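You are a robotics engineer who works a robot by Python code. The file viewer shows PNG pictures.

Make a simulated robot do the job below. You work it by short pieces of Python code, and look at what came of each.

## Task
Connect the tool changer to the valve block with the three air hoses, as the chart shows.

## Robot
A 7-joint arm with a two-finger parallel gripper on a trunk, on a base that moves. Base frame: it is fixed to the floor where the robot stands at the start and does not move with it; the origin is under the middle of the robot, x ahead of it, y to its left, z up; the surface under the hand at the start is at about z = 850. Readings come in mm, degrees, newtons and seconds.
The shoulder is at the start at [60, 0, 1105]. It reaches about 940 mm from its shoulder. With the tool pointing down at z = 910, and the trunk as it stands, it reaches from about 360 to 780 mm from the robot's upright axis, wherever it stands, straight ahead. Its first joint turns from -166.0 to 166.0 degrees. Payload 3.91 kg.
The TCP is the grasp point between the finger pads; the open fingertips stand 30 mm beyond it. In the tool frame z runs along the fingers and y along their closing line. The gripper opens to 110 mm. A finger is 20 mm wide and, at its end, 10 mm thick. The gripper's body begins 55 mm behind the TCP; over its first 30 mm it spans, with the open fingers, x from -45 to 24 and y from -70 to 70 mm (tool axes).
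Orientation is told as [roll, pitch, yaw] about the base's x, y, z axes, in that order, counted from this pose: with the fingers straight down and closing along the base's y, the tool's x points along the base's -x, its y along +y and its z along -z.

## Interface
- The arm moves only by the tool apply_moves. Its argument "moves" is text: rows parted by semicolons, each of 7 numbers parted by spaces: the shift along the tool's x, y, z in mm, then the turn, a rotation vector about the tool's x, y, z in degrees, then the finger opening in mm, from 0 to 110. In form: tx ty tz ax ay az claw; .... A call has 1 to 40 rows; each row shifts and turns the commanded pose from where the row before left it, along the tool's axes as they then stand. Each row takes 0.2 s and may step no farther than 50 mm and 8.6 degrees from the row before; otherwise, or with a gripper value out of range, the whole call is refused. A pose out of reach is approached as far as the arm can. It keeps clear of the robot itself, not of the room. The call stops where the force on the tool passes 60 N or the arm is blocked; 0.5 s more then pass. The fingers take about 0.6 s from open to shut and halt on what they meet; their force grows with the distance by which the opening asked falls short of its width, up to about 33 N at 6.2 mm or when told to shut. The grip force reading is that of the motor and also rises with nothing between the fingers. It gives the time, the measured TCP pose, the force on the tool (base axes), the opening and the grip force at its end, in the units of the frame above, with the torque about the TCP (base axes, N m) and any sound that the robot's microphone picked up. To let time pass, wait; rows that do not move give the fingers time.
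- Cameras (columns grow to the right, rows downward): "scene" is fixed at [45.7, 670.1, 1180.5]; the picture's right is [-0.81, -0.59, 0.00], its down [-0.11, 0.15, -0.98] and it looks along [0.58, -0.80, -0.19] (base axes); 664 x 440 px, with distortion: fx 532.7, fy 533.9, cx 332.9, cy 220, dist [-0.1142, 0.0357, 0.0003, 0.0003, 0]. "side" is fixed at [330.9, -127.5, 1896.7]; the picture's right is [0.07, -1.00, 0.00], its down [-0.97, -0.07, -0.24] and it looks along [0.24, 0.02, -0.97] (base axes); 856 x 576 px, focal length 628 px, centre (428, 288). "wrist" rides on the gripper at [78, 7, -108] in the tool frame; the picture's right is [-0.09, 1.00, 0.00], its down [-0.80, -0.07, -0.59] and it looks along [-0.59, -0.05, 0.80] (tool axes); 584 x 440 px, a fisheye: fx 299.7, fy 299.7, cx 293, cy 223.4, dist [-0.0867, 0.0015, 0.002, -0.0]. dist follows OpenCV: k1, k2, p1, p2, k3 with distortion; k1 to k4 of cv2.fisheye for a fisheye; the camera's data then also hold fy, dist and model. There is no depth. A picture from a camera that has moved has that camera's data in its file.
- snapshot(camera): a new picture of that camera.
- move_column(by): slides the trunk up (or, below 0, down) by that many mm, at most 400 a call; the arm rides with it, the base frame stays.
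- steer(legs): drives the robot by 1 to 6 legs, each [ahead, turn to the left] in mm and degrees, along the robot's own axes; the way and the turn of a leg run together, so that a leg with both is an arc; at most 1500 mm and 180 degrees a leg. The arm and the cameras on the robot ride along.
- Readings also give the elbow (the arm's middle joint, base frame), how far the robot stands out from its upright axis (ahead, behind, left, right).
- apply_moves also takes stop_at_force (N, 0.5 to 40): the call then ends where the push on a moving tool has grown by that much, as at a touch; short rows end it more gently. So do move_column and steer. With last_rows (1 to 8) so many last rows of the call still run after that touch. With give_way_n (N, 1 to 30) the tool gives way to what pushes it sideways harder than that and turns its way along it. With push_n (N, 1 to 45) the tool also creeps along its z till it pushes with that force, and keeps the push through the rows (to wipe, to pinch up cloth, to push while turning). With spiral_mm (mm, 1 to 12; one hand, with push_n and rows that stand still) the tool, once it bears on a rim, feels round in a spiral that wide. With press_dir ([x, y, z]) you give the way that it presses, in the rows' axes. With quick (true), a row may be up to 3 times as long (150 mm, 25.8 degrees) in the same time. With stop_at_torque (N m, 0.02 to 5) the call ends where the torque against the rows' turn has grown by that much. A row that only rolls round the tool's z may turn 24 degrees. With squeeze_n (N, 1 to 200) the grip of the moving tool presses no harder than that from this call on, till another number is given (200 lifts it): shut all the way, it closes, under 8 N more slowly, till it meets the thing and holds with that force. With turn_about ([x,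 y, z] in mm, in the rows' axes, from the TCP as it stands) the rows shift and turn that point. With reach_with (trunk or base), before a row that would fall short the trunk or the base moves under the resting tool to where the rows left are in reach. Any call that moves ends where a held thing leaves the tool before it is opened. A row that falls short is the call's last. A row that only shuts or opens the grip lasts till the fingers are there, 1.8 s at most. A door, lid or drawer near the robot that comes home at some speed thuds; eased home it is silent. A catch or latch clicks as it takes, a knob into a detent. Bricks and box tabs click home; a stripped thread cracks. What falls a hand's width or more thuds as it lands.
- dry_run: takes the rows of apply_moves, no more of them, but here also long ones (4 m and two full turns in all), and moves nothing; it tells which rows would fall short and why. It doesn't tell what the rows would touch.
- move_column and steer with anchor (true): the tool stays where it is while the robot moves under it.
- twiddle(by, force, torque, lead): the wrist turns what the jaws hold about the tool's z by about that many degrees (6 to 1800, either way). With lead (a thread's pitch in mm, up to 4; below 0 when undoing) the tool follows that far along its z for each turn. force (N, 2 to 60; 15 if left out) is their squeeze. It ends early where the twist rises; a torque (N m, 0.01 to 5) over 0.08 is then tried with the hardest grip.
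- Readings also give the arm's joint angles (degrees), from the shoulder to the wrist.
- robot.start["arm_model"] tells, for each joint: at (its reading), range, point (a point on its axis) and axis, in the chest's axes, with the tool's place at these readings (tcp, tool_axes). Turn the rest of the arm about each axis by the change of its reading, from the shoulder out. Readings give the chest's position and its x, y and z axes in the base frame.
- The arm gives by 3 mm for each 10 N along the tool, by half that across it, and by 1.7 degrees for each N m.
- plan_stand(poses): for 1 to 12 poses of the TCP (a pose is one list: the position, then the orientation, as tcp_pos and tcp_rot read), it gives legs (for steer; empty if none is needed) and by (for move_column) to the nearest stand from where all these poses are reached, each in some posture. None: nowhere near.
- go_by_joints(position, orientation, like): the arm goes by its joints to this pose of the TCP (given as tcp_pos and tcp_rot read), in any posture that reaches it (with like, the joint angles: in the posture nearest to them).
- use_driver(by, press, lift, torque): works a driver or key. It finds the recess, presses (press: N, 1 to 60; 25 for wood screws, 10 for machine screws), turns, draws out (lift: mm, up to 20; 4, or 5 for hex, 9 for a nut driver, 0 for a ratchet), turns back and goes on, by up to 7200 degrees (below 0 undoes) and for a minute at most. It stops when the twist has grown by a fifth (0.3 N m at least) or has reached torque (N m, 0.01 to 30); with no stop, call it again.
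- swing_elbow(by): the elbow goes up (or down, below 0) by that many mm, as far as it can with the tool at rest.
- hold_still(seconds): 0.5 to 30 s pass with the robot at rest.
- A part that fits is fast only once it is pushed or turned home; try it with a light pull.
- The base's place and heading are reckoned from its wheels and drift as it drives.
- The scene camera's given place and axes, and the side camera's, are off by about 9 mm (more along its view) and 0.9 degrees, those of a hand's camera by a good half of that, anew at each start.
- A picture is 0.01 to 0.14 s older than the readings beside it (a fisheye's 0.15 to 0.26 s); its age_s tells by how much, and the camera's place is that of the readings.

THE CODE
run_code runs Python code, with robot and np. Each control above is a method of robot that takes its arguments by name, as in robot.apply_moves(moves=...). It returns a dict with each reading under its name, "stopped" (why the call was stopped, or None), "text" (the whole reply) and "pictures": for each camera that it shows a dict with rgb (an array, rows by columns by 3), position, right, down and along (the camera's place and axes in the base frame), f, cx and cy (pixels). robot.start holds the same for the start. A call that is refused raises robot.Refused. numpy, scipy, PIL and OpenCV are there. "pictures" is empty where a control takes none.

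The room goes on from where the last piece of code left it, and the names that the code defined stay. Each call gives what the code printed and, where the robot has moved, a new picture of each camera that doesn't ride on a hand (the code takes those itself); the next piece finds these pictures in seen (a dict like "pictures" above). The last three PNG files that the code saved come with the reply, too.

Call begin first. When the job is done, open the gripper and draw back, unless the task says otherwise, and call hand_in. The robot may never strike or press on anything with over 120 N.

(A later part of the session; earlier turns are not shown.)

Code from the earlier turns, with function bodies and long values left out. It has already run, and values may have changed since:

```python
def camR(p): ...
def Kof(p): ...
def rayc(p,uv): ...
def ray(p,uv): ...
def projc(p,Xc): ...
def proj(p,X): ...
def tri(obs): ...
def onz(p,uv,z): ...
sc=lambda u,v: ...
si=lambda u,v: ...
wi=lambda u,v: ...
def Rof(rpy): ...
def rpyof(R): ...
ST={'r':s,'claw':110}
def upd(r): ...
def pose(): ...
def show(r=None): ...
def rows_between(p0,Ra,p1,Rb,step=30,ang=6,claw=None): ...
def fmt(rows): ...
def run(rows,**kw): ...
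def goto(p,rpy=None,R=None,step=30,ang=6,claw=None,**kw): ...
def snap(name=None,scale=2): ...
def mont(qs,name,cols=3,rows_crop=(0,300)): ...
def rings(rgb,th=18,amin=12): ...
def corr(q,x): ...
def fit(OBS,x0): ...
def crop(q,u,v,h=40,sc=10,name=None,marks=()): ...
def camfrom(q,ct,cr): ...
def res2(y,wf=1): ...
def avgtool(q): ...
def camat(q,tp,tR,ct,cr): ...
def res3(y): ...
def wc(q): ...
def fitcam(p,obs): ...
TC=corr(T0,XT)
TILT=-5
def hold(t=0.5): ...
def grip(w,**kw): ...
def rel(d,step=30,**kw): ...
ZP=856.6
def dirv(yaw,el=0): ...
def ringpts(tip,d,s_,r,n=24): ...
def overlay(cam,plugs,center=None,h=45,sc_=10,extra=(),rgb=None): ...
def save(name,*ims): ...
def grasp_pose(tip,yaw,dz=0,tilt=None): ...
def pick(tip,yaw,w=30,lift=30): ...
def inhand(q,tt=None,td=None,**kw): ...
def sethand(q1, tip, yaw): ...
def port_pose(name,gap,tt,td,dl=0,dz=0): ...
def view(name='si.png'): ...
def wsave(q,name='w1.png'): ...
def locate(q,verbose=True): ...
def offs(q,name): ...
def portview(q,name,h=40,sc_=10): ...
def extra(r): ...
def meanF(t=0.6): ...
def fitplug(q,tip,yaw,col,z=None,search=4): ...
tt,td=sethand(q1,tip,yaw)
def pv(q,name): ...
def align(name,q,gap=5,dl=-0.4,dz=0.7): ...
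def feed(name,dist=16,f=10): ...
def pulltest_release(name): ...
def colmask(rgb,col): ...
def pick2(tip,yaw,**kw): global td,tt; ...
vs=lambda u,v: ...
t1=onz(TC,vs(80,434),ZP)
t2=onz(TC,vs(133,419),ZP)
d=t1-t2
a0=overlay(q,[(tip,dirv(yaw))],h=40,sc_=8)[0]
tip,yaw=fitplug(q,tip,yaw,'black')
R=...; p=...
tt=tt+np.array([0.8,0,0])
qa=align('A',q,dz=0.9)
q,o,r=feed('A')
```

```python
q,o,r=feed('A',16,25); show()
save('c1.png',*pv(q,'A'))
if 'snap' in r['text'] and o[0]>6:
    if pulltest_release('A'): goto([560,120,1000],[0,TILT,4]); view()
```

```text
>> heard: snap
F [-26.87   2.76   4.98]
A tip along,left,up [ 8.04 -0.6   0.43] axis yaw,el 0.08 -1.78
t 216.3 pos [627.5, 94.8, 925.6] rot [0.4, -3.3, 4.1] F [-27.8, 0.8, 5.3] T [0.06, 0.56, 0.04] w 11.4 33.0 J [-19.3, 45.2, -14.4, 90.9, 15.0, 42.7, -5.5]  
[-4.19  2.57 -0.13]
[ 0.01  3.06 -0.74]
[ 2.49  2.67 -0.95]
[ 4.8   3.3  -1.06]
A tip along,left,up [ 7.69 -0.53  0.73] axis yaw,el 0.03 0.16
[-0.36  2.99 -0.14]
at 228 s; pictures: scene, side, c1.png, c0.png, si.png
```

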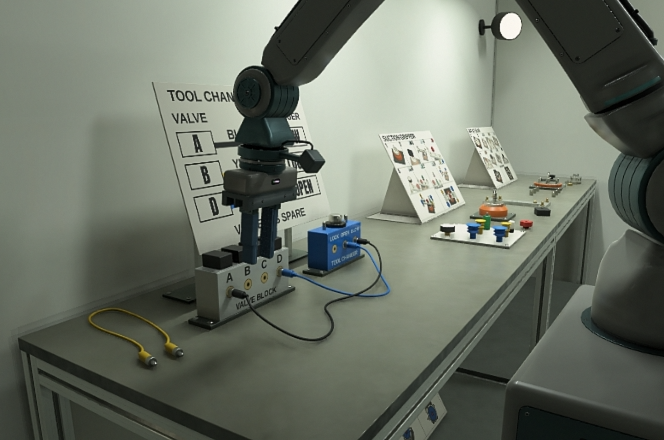

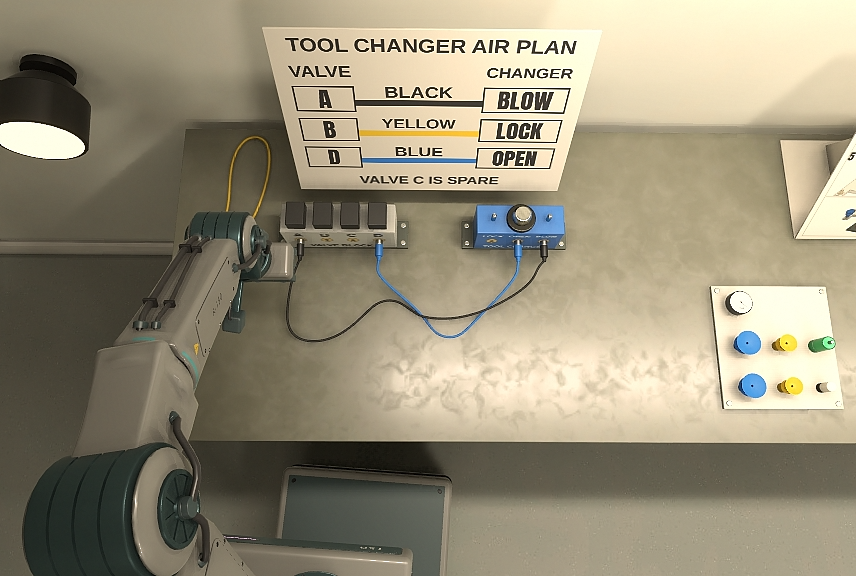

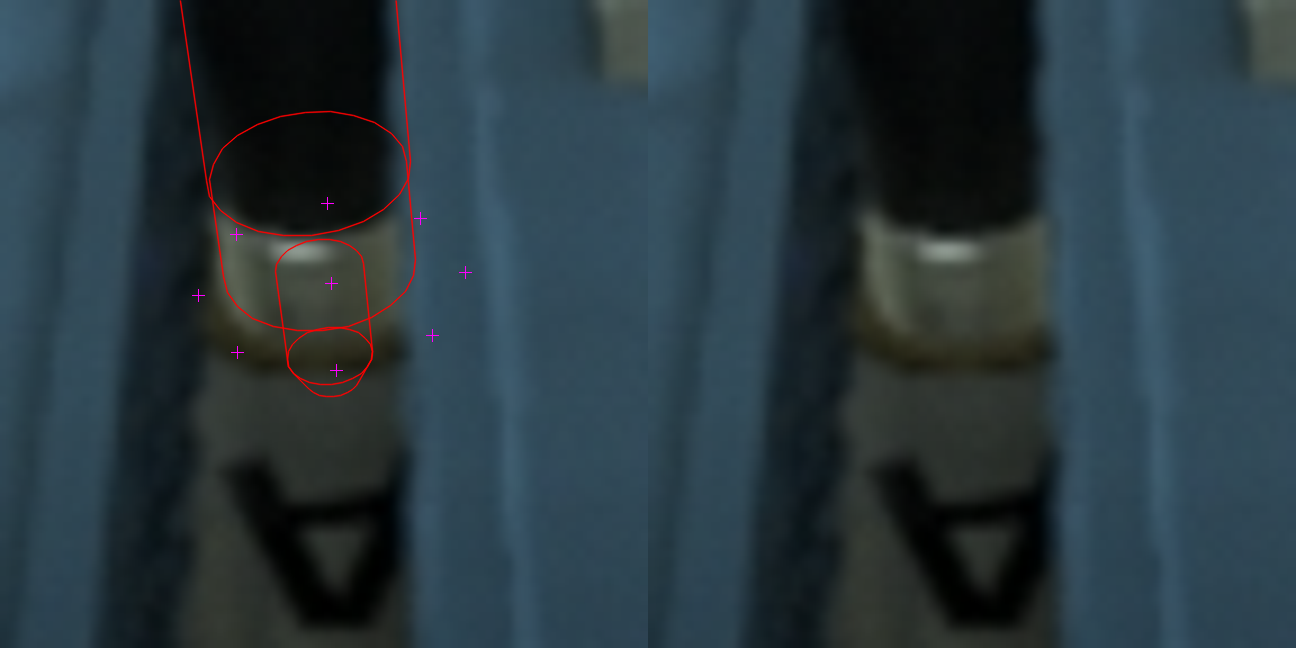

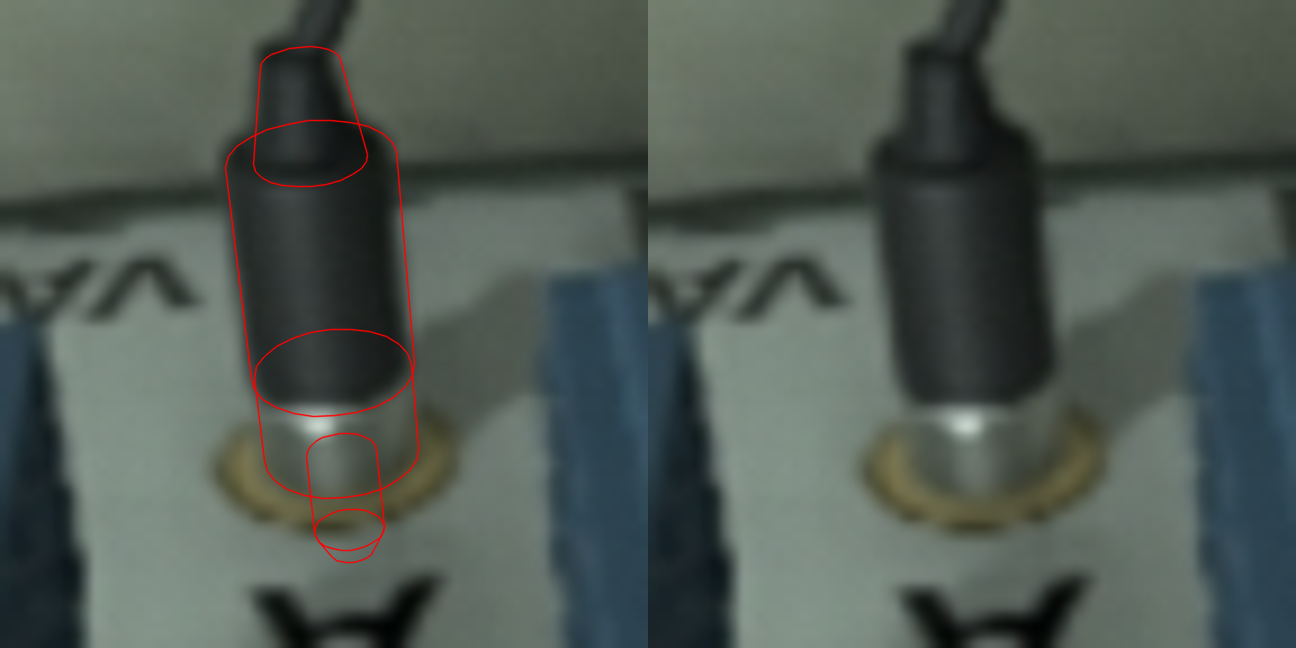

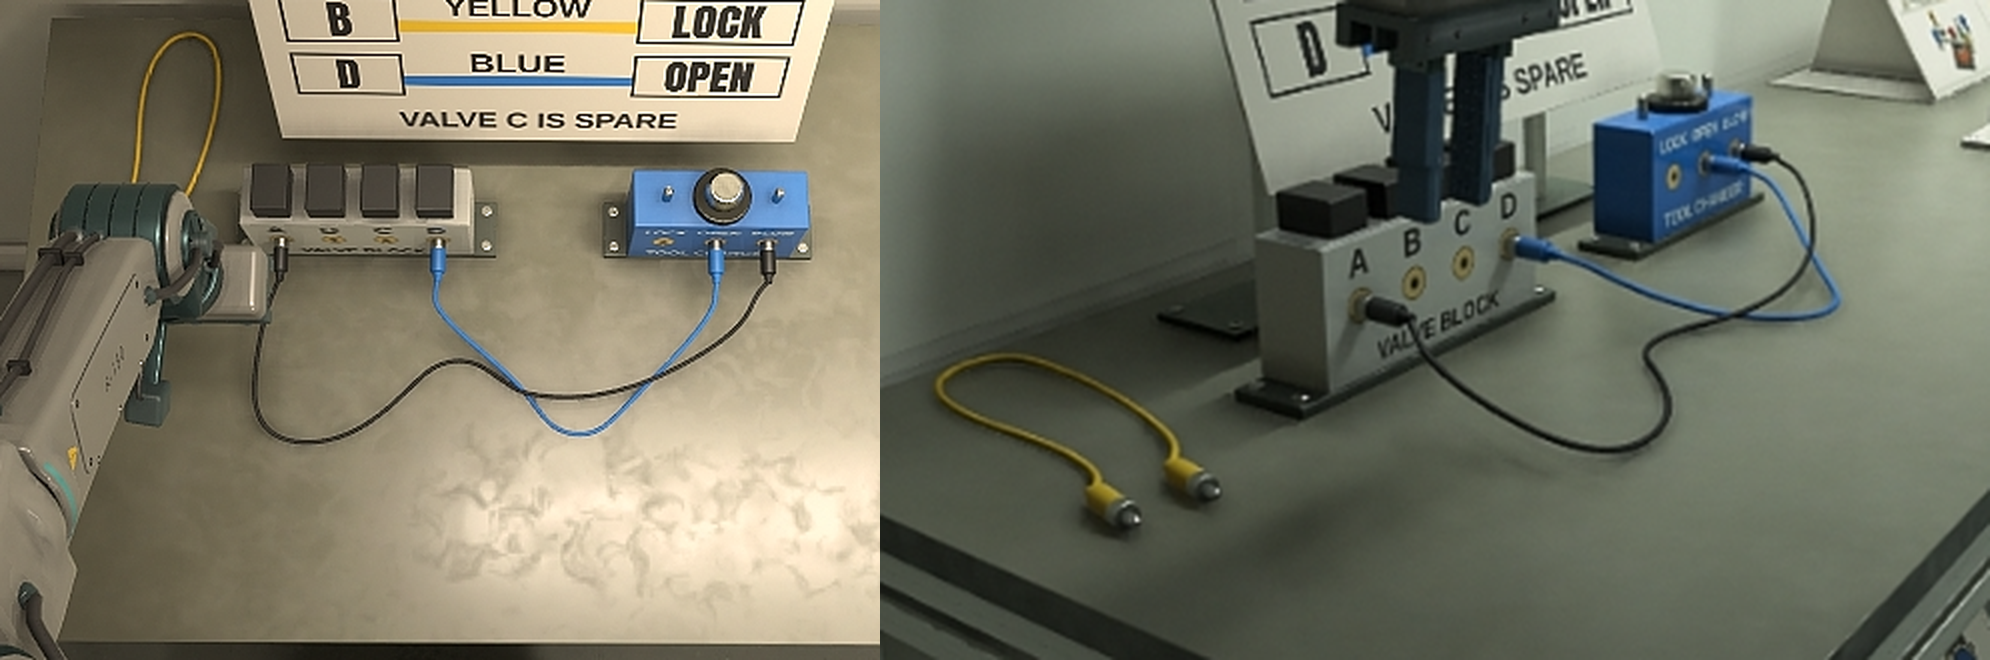

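```python
def yawrows(p0,y0,p1,y1,step=25,ang=7,tilt=TILT):
    n=int(max(1,np.ceil(np.linalg.norm(np.array(p1)-p0)/step),np.ceil(abs(y1-y0)/ang))); rows=[]
    for i in range(n):
        a=i/n;b=(i+1)/n
        rows+=rows_between(p0+(np.array(p1)-p0)*a,Rof([0,tilt,y0+(y1-y0)*a]),p0+(np.array(p1)-p0)*b,Rof([0,tilt,y0+(y1-y0)*b]),50,8.5)
    return rows
t1=onz(TC,si(93,427),ZP); t2=onz(TC,si(113,357),ZP); d=t1-t2; yaw=np.degrees(np.arctan2(d[1],d[0])); tip=t1; print(tip,yaw)
pg,Rg=grasp_pose(tip,yaw,0)
p0,_=pose()
for yy in (yaw,yaw-360):
    rows=yawrows(p0,4,pg+[0,0,100],yy,ang=8)+yawrows(pg+[0,0,100],yy,pg,yy)
    r=robot.dry_run(moves=fmt(rows)); print(yy,len(rows),r['text'])
```

```text
[605.88 271.98 856.6 ] 173.60404937752344
173.60404937752344 26 every row is in reach
-186.39595062247656 28 would fall short: row 24 (row 24: joint 7 at its end (1 is at the shoulder); short by 3.0 mm and 4.0 degrees; another posture of the arm reaches the last pose; with reach_with the robot looks for a place from which the rows are in reach)
at 228 s; pictures: scene, side
```

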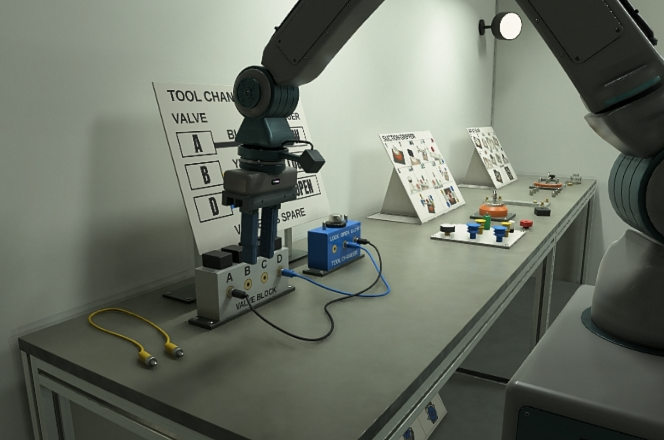

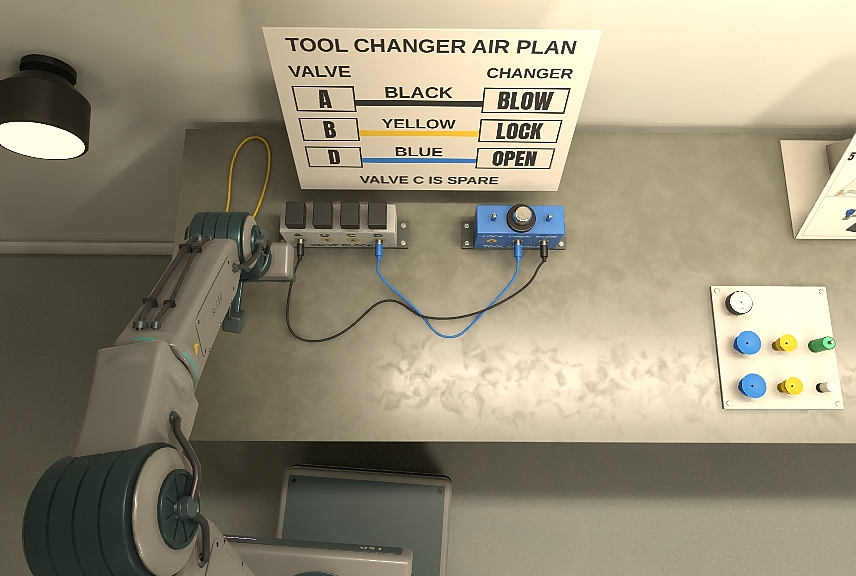

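```python
def goyaw(p1,y0,y1,step=25,ang=7,**kw):
    p0,R=pose(); return run(yawrows(p0,y0,np.array(p1,float),y1,step,ang),**kw)
goyaw([590,240,1000],4,yaw); 
p,R=grasp_pose(tip,yaw,50); goto(p,R=R,claw=30); q=wc(snap()); show(); wsave(q)
tip,yaw=fitplug(q,tip,yaw,'yellow'); print(tip,yaw); a0=overlay(q,[(tip,dirv(yaw))],h=40,sc_=8)[0]
p,R=grasp_pose(tip,yaw,22); goto(p,R=R,claw=30); q=wc(snap())
tip,yaw=fitplug(q,tip,yaw,'yellow'); print(tip,yaw)
save('c1.png',a0,overlay(q,[(tip,dirv(yaw))],h=40,sc_=8)[0])
```

```text
t 235.3 pos [635.8, 267.7, 933.7] rot [-0.2, -4.8, 173.3] F [-0.5, 0.7, 0.4] T [0.02, -0.02, 0.01] w 30.5 0.1 J [-11.3, 57.4, 24.8, 66.9, -20.1, 64.0, -137.5]  
[606.55 275.3  856.6 ] 171.5034417253087
[606.32 275.16 856.6 ] 171.5046487653714
at 236 s; pictures: scene, side, w1.png, c1.png
```

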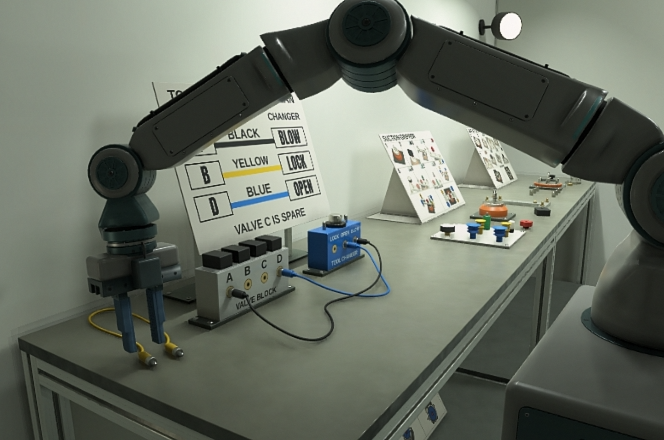

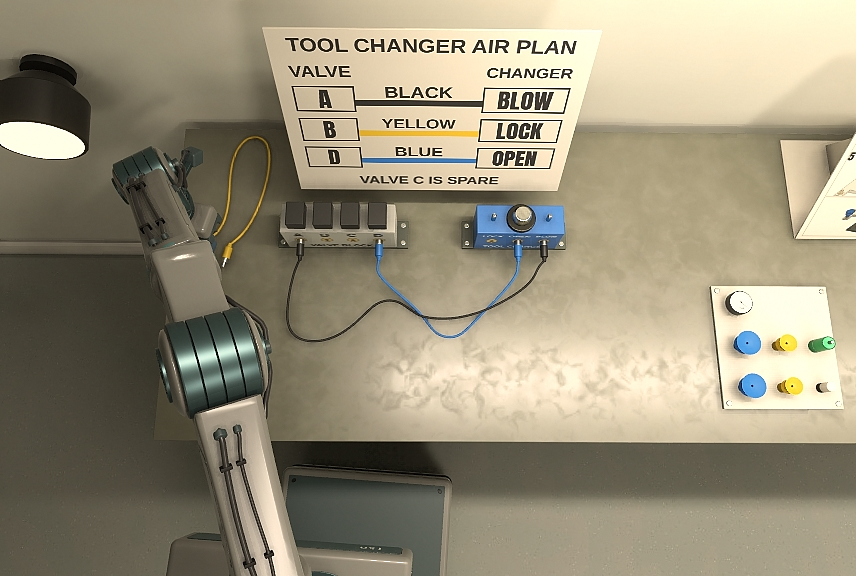

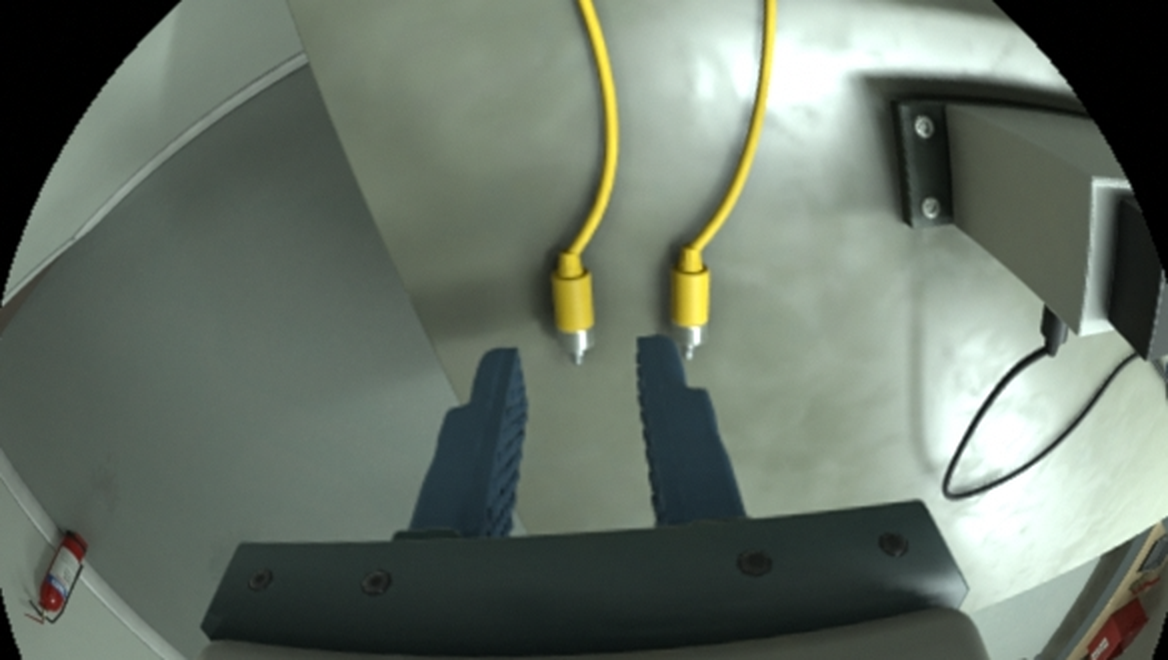

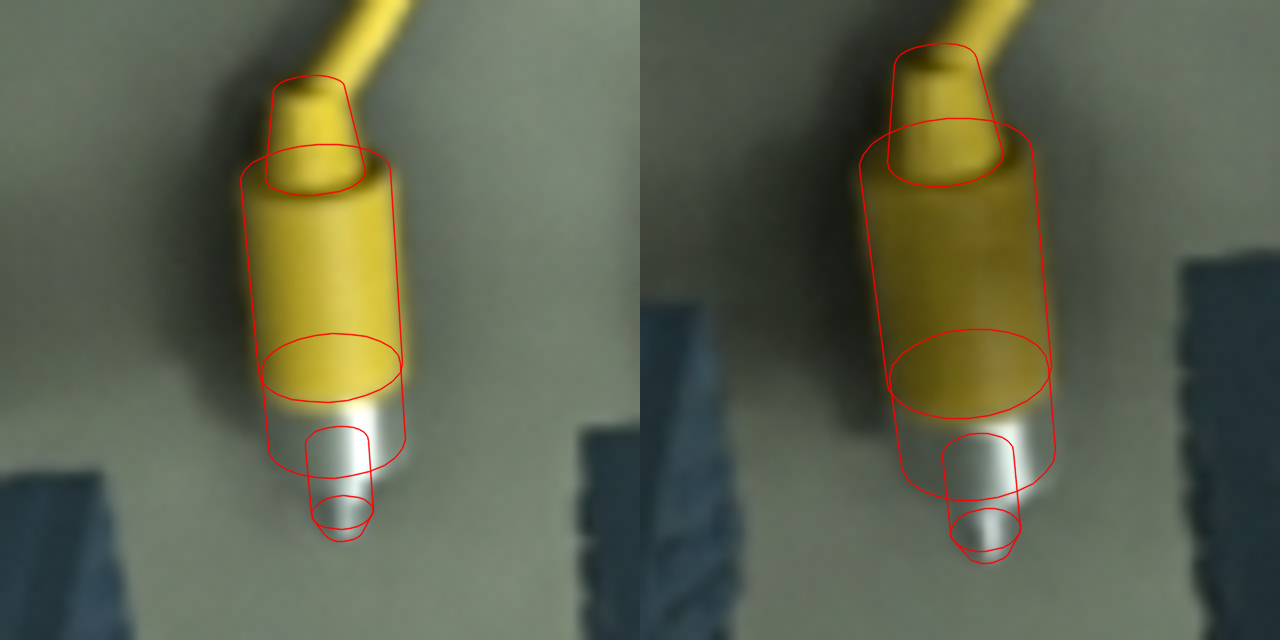

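```python
if pick2(tip,yaw):
    goyaw([530,262,915],yaw,180,step=10,ang=4); view('si0.png')
    goyaw([440,235,915],180,205,step=10,ang=4); hold(); show(); extra(ST['r']); q=wc(snap()); wsave(q)
```

```text
delta [-0.14  2.39 -7.93]
at [635.29 271.87 881.11] want [635.22 270.85 881.9 ]
t 240.8 pos [635.5, 272.8, 881.0] rot [-0.2, -4.8, 171.7] F [0.5, 0.3, 0.1] T [0.02, 0.0, 0.02] w 11.7 33.3 J [-12.9, 61.8, 22.3, 66.9, -19.7, 59.0, -136.1]  
t 242.8 pos [633.9, 272.0, 912.3] rot [-0.2, -4.8, 171.7] F [-1.0, -0.6, 0.5] T [-0.02, 0.01, 0.02] w 11.7 33.5 J [-12.5, 59.1, 23.0, 67.1, -19.2, 61.6, -136.2]  
[-26.96  -0.4   26.89] [-27.05  -0.4   26.69] [-1.    0.    0.08]
t 250.0 pos [440.3, 235.3, 914.4] rot [0.0, -4.9, -155.0] F [0.8, 0.5, -0.2] T [0.0, 0.01, 0.01] w 11.6 32.9 J [-7.6, 38.7, 30.2, 113.3, -27.7, 40.5, -149.6]  
  >> mean force: [-0.08, 0.25, 0.13]
at 251 s; pictures: scene, side, c1.png, si0.png, w1.png
```

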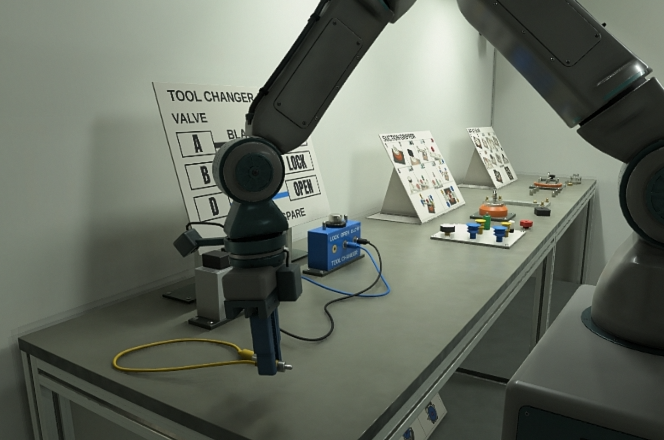

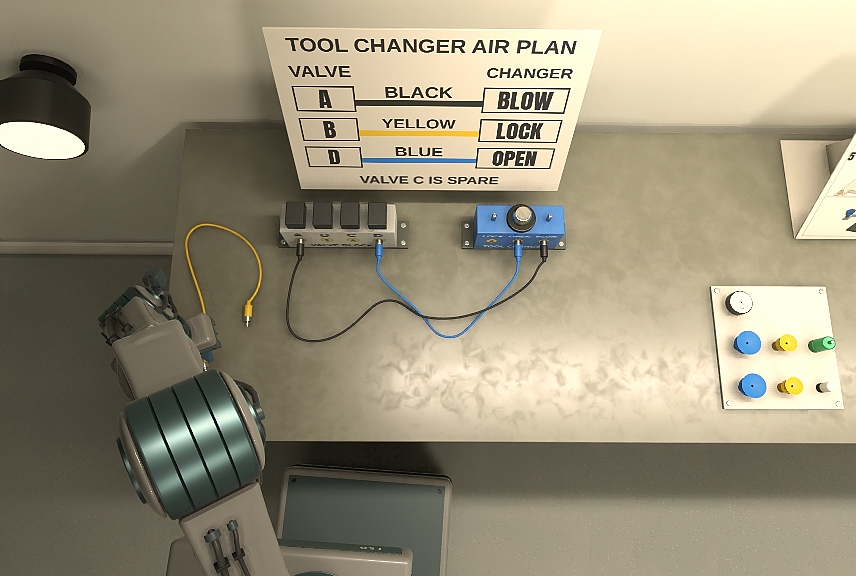

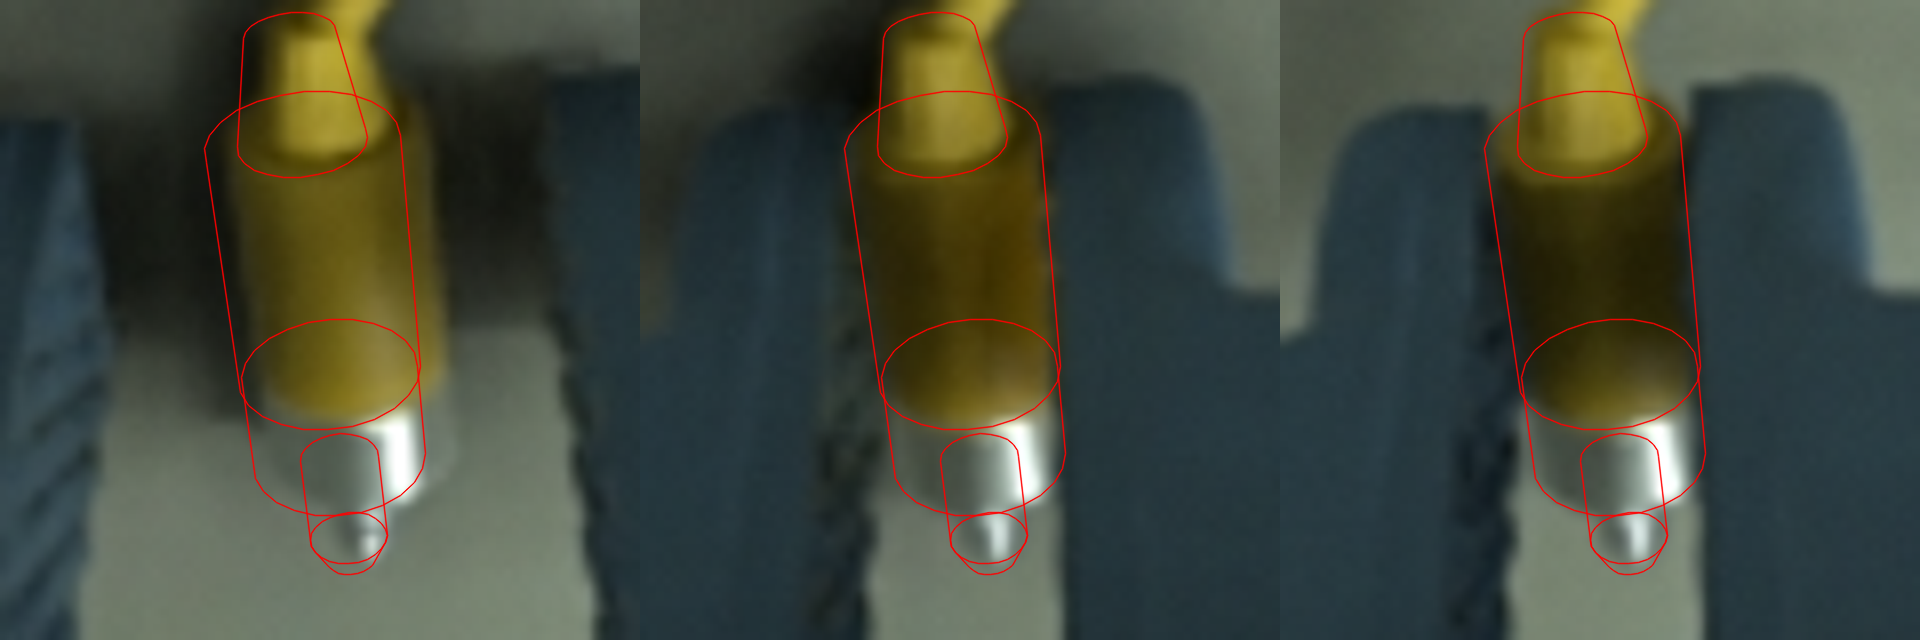

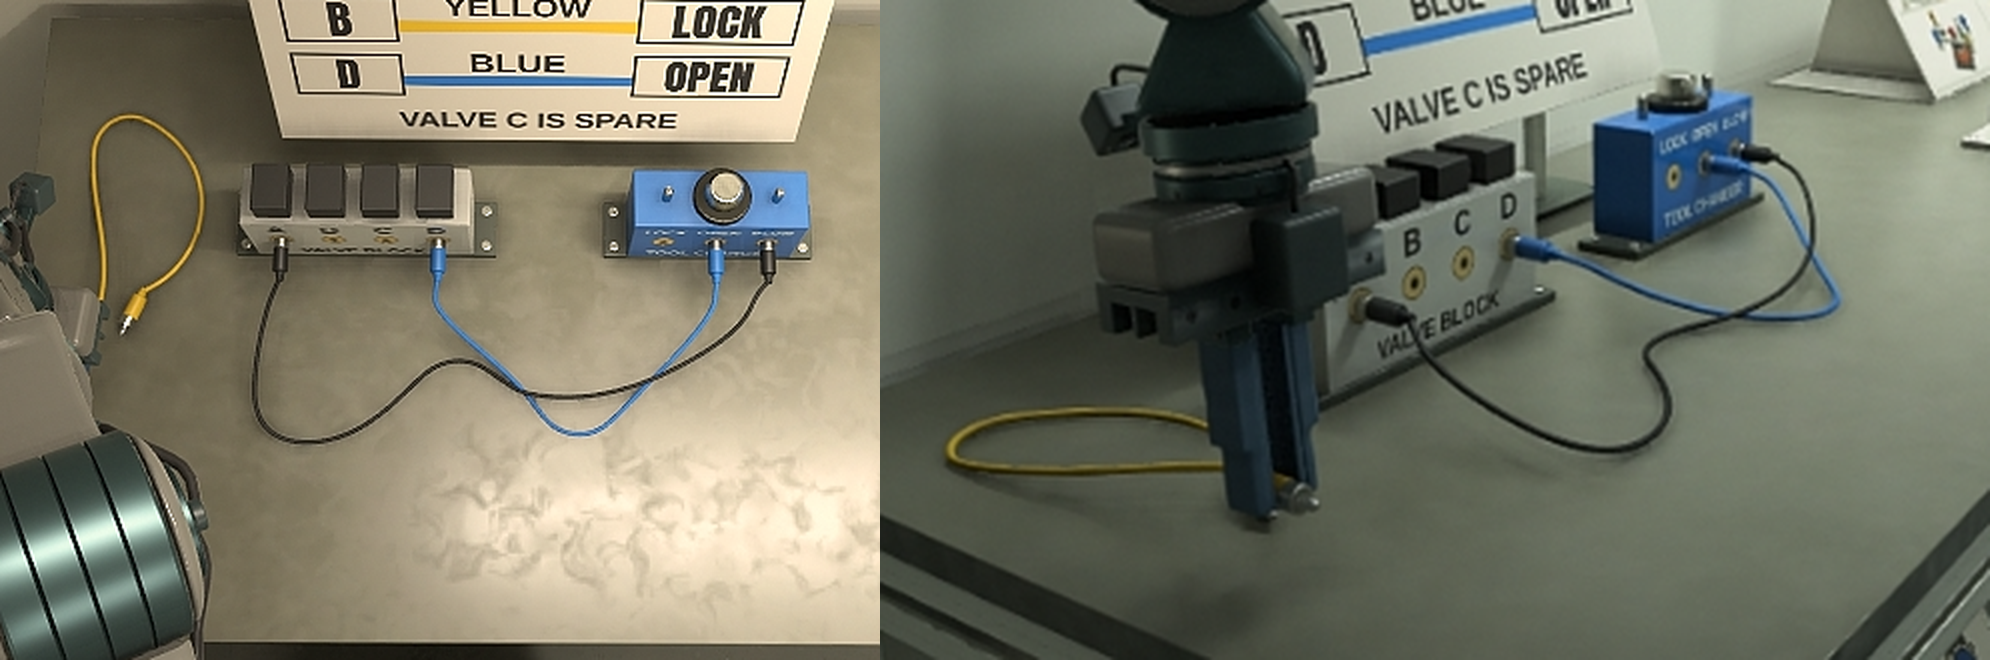

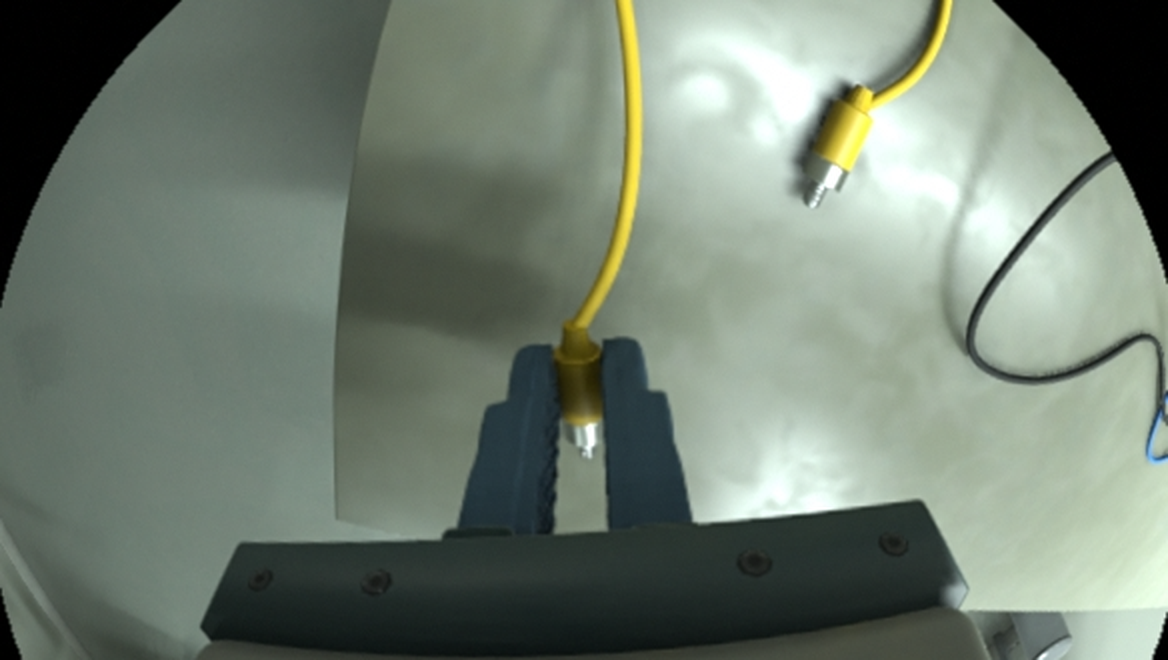

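```python
print(ST['r']["joints allow a turn about the tool's z of"])
r=goyaw([405,190,905],205,228,step=8,ang=3); hold(); show(); print(ST['r']["joints allow a turn about the tool's z of"]); q=wc(snap()); wsave(q)
```

```text
Traceback (most recent call last):
  File "code39", line 2, in <module>
    print(ST['r']["joints allow a turn about the tool's z of"])
          ~~~~~~~^^^^^^^^^^^^^^^^^^^^^^^^^^^^^^^^^^^^^^^^^^^^^
KeyError: "joints allow a turn about the tool's z of"
at 251 s; pictures: none, as the robot has not moved
```

```python
r=goyaw([405,190,905],205,228,step=8,ang=3); print(r.get("joints allow a turn about the tool's z of")); extra(r); hold(); show(); q=wc(snap()); wsave(q)
```

```text
[360.0, -30.0]
t 255.7 pos [405.7, 191.7, 903.8] rot [0.0, -5.0, -132.0] F [0.5, 0.2, 0.1] T [0.0, 0.01, 0.0] w 11.6 33.0 J [1.2, 37.1, 37.1, 123.8, -39.9, 37.2, -162.5]
at 256 s; pictures: scene, side, w1.png
```

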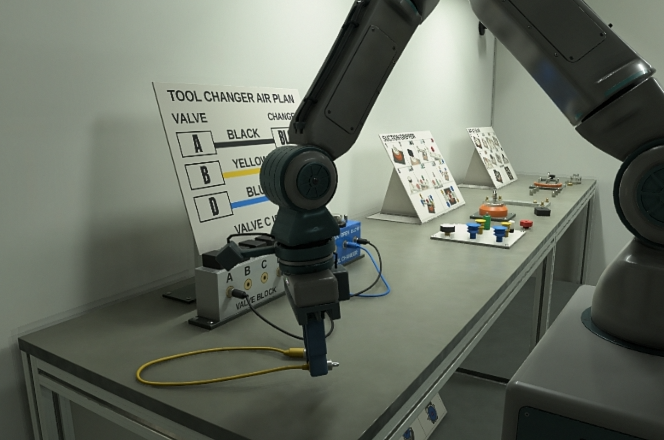

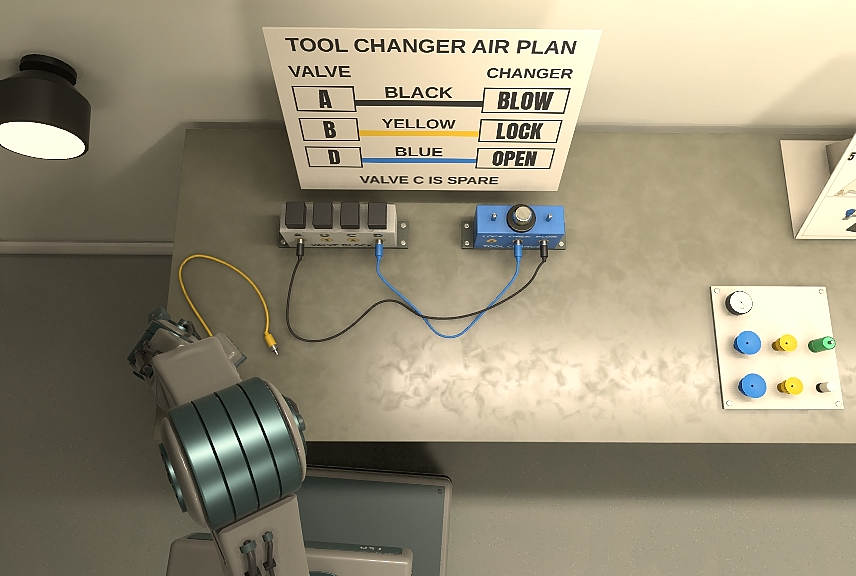

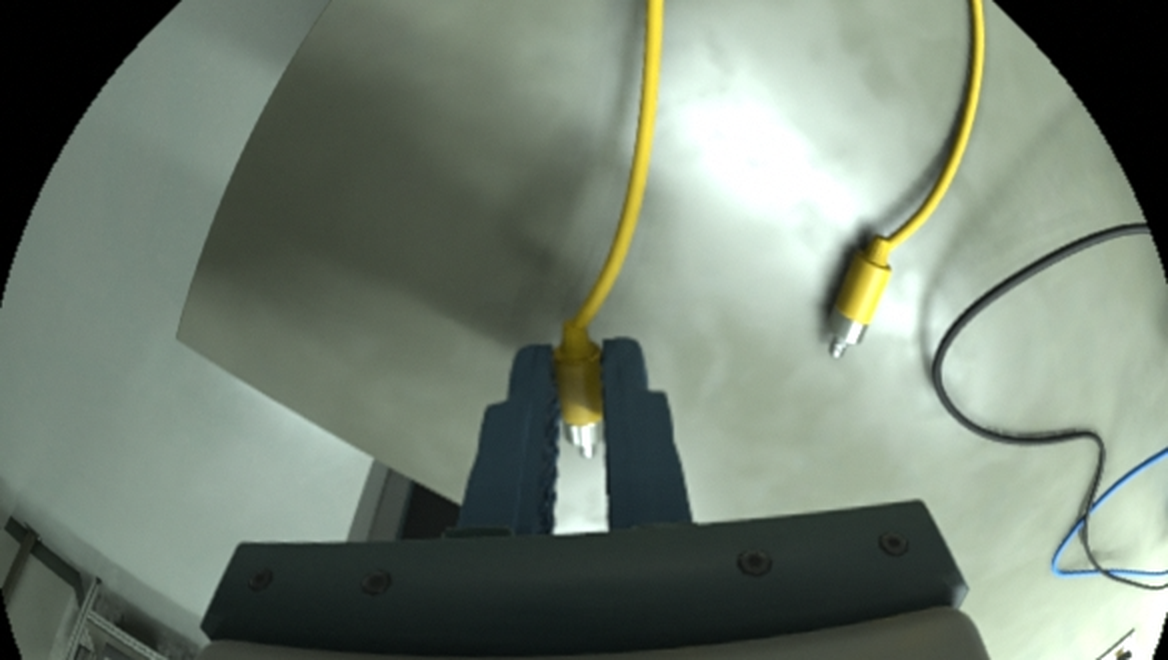

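```python
goto([402,182,890],[0,TILT,228],step=5)
r=rel([0,0,-9],step=1.5,stop_at_force=2.5); show(); print(meanF())
r=grip(26); extra(r); hold(1.0)
rel([0,0,55],step=10); q=wc(snap()); wsave(q); show(); view()
```

```text
t 261.4 pos [401.0, 180.1, 881.4] rot [0.0, -5.0, -132.0] F [0.0, -0.4, -0.7] T [0.0, 0.04, 0.02] w 11.6 32.6 J [0.0, 39.1, 34.1, 125.3, -43.4, 33.6, -160.3]  
[-0.28  0.19 -0.32]
  >> mean force: [0.01, -0.04, 0.09]
t 266.4 pos [402.4, 179.7, 936.7] rot [0.0, -5.0, -132.0] F [-0.1, 0.0, -0.1] T [0.02, -0.01, 0.01] w 25.5 0.1 J [9.6, 34.7, 46.1, 125.0, -40.2, 42.1, -162.8]
at 266 s; pictures: scene, side, w1.png, si.png
```

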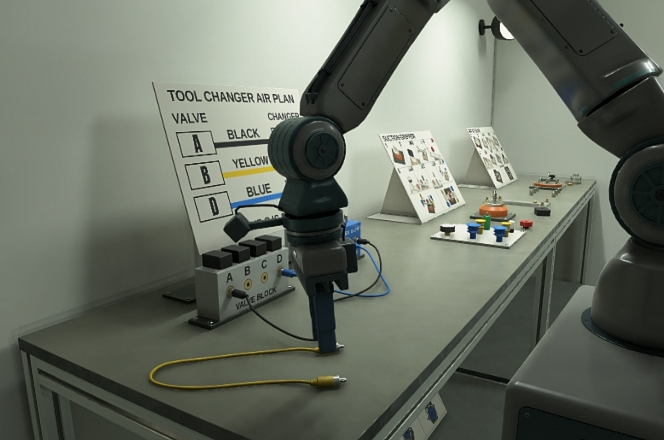

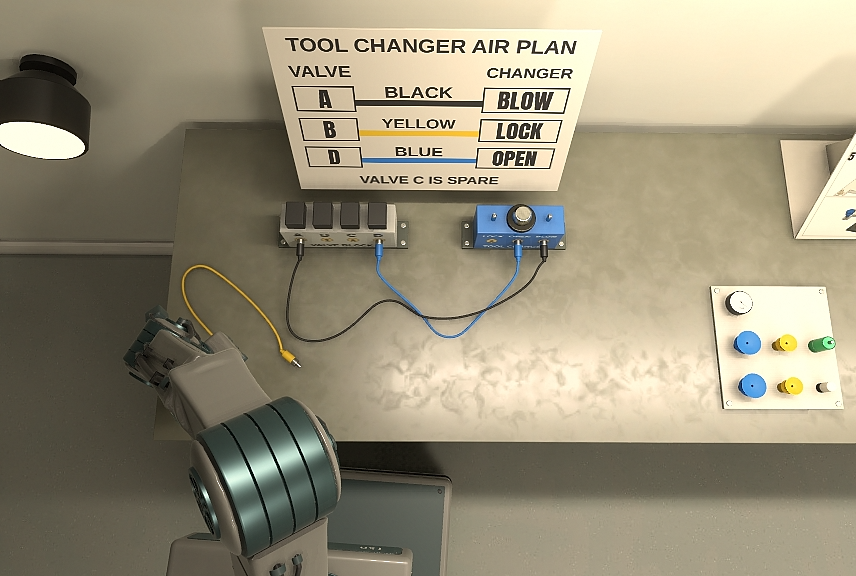

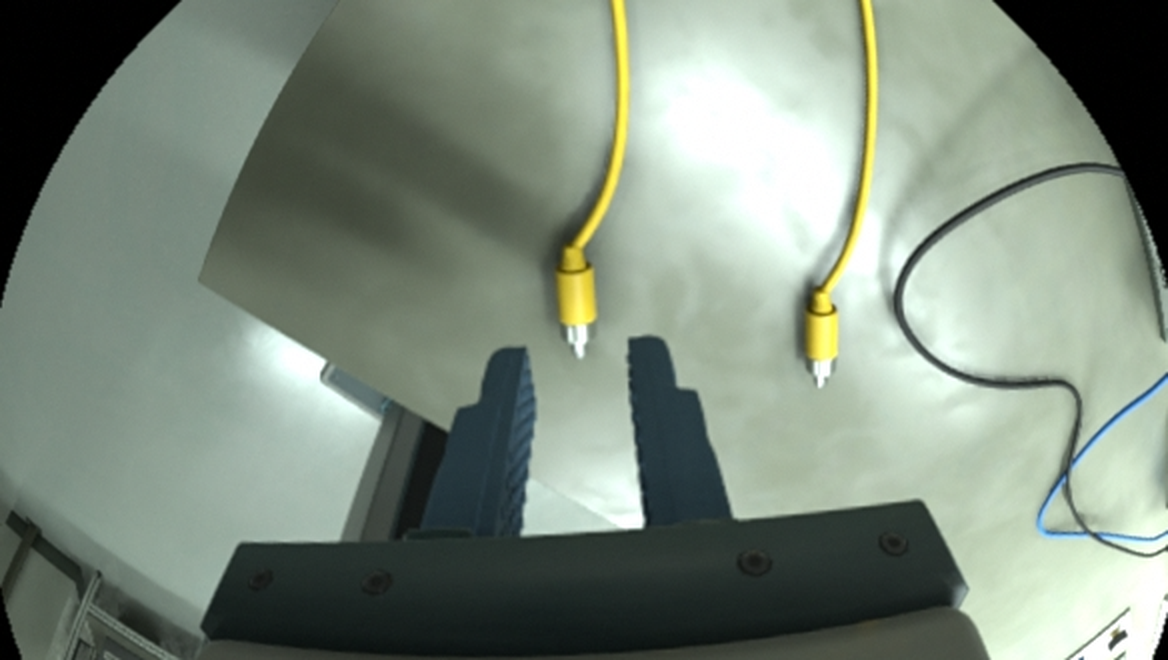

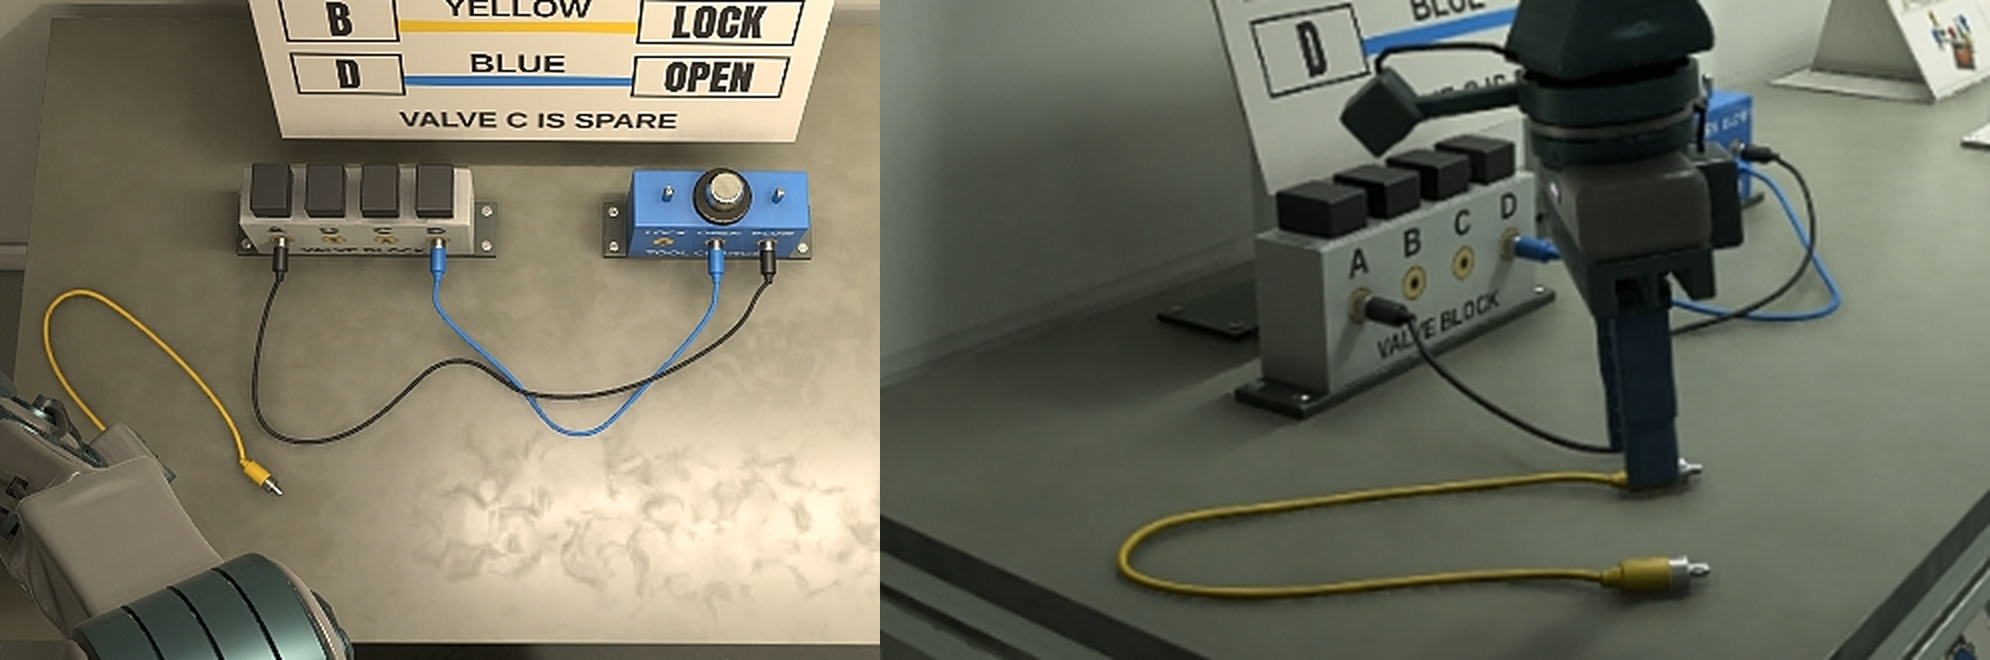

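```python
t1=onz(TC,vs(283,494),ZP); t2=onz(TC,vs(242,458),ZP); d=t1-t2; yaw=np.degrees(np.arctan2(d[1],d[0])); tip=t1; print(tip,yaw)
tip,yaw=fitplug(q,tip,yaw,'yellow'); print(tip,yaw)
goyaw([480,120,1010],228,160); goyaw([490,100,1010],160,-60); show(); goyaw([460,120,1000],-60,yaw); show()
p,R=grasp_pose(tip,yaw,50); goto(p,R=R,claw=30); q=wc(snap()); show(); wsave(q)
tip,yaw=fitplug(q,tip,yaw,'yellow'); print(tip,yaw); a0=overlay(q,[(tip,dirv(yaw))],h=40,sc_=8)[0]
p,R=grasp_pose(tip,yaw,22); goto(p,R=R,claw=30); q=wc(snap())
tip,yaw=fitplug(q,tip,yaw,'yellow'); print(tip,yaw); show()
save('c1.png',a0,overlay(q,[(tip,dirv(yaw))],h=40,sc_=8)[0])
```

```text
[438.7   76.63 856.6 ] -125.9018107286768
[437.92  80.12 856.6 ] -125.44225808621937
t 276.2 pos [489.6, 101.2, 1011.1] rot [0.0, -5.3, -60.1] F [-0.2, -0.2, -0.3] T [0.0, -0.02, 0.0] w 25.5 0.0 J [-29.3, 21.6, -16.3, 116.3, 1.4, 41.5, 73.3]  
t 278.6 pos [460.7, 118.6, 1000.5] rot [0.2, -5.2, -125.7] F [-0.2, 0.1, 0.2] T [0.02, 0.01, -0.01] w 25.5 0.0 J [-43.1, 24.1, -29.8, 117.6, 11.7, 45.8, 132.2]  
t 280.2 pos [453.2, 105.8, 930.4] rot [-0.3, -4.6, -125.0] F [0.3, -0.1, -0.4] T [-0.03, 0.01, -0.01] w 29.4 0.1 J [-37.6, 30.9, -25.5, 121.7, 17.5, 35.0, 125.3]  
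[438.26  79.83 856.6 ] -125.23573421250669
[438.68  79.44 856.6 ] -125.58416399561
t 281.3 pos [456.9, 102.9, 904.1] rot [0.0, -5.2, -125.7] F [0.1, 0.1, -0.9] T [0.02, -0.01, -0.01] w 29.4 0.0 J [-36.4, 34.7, -24.2, 121.2, 19.1, 32.1, 124.5]
at 281 s; pictures: scene, side, w1.png, c1.png
```

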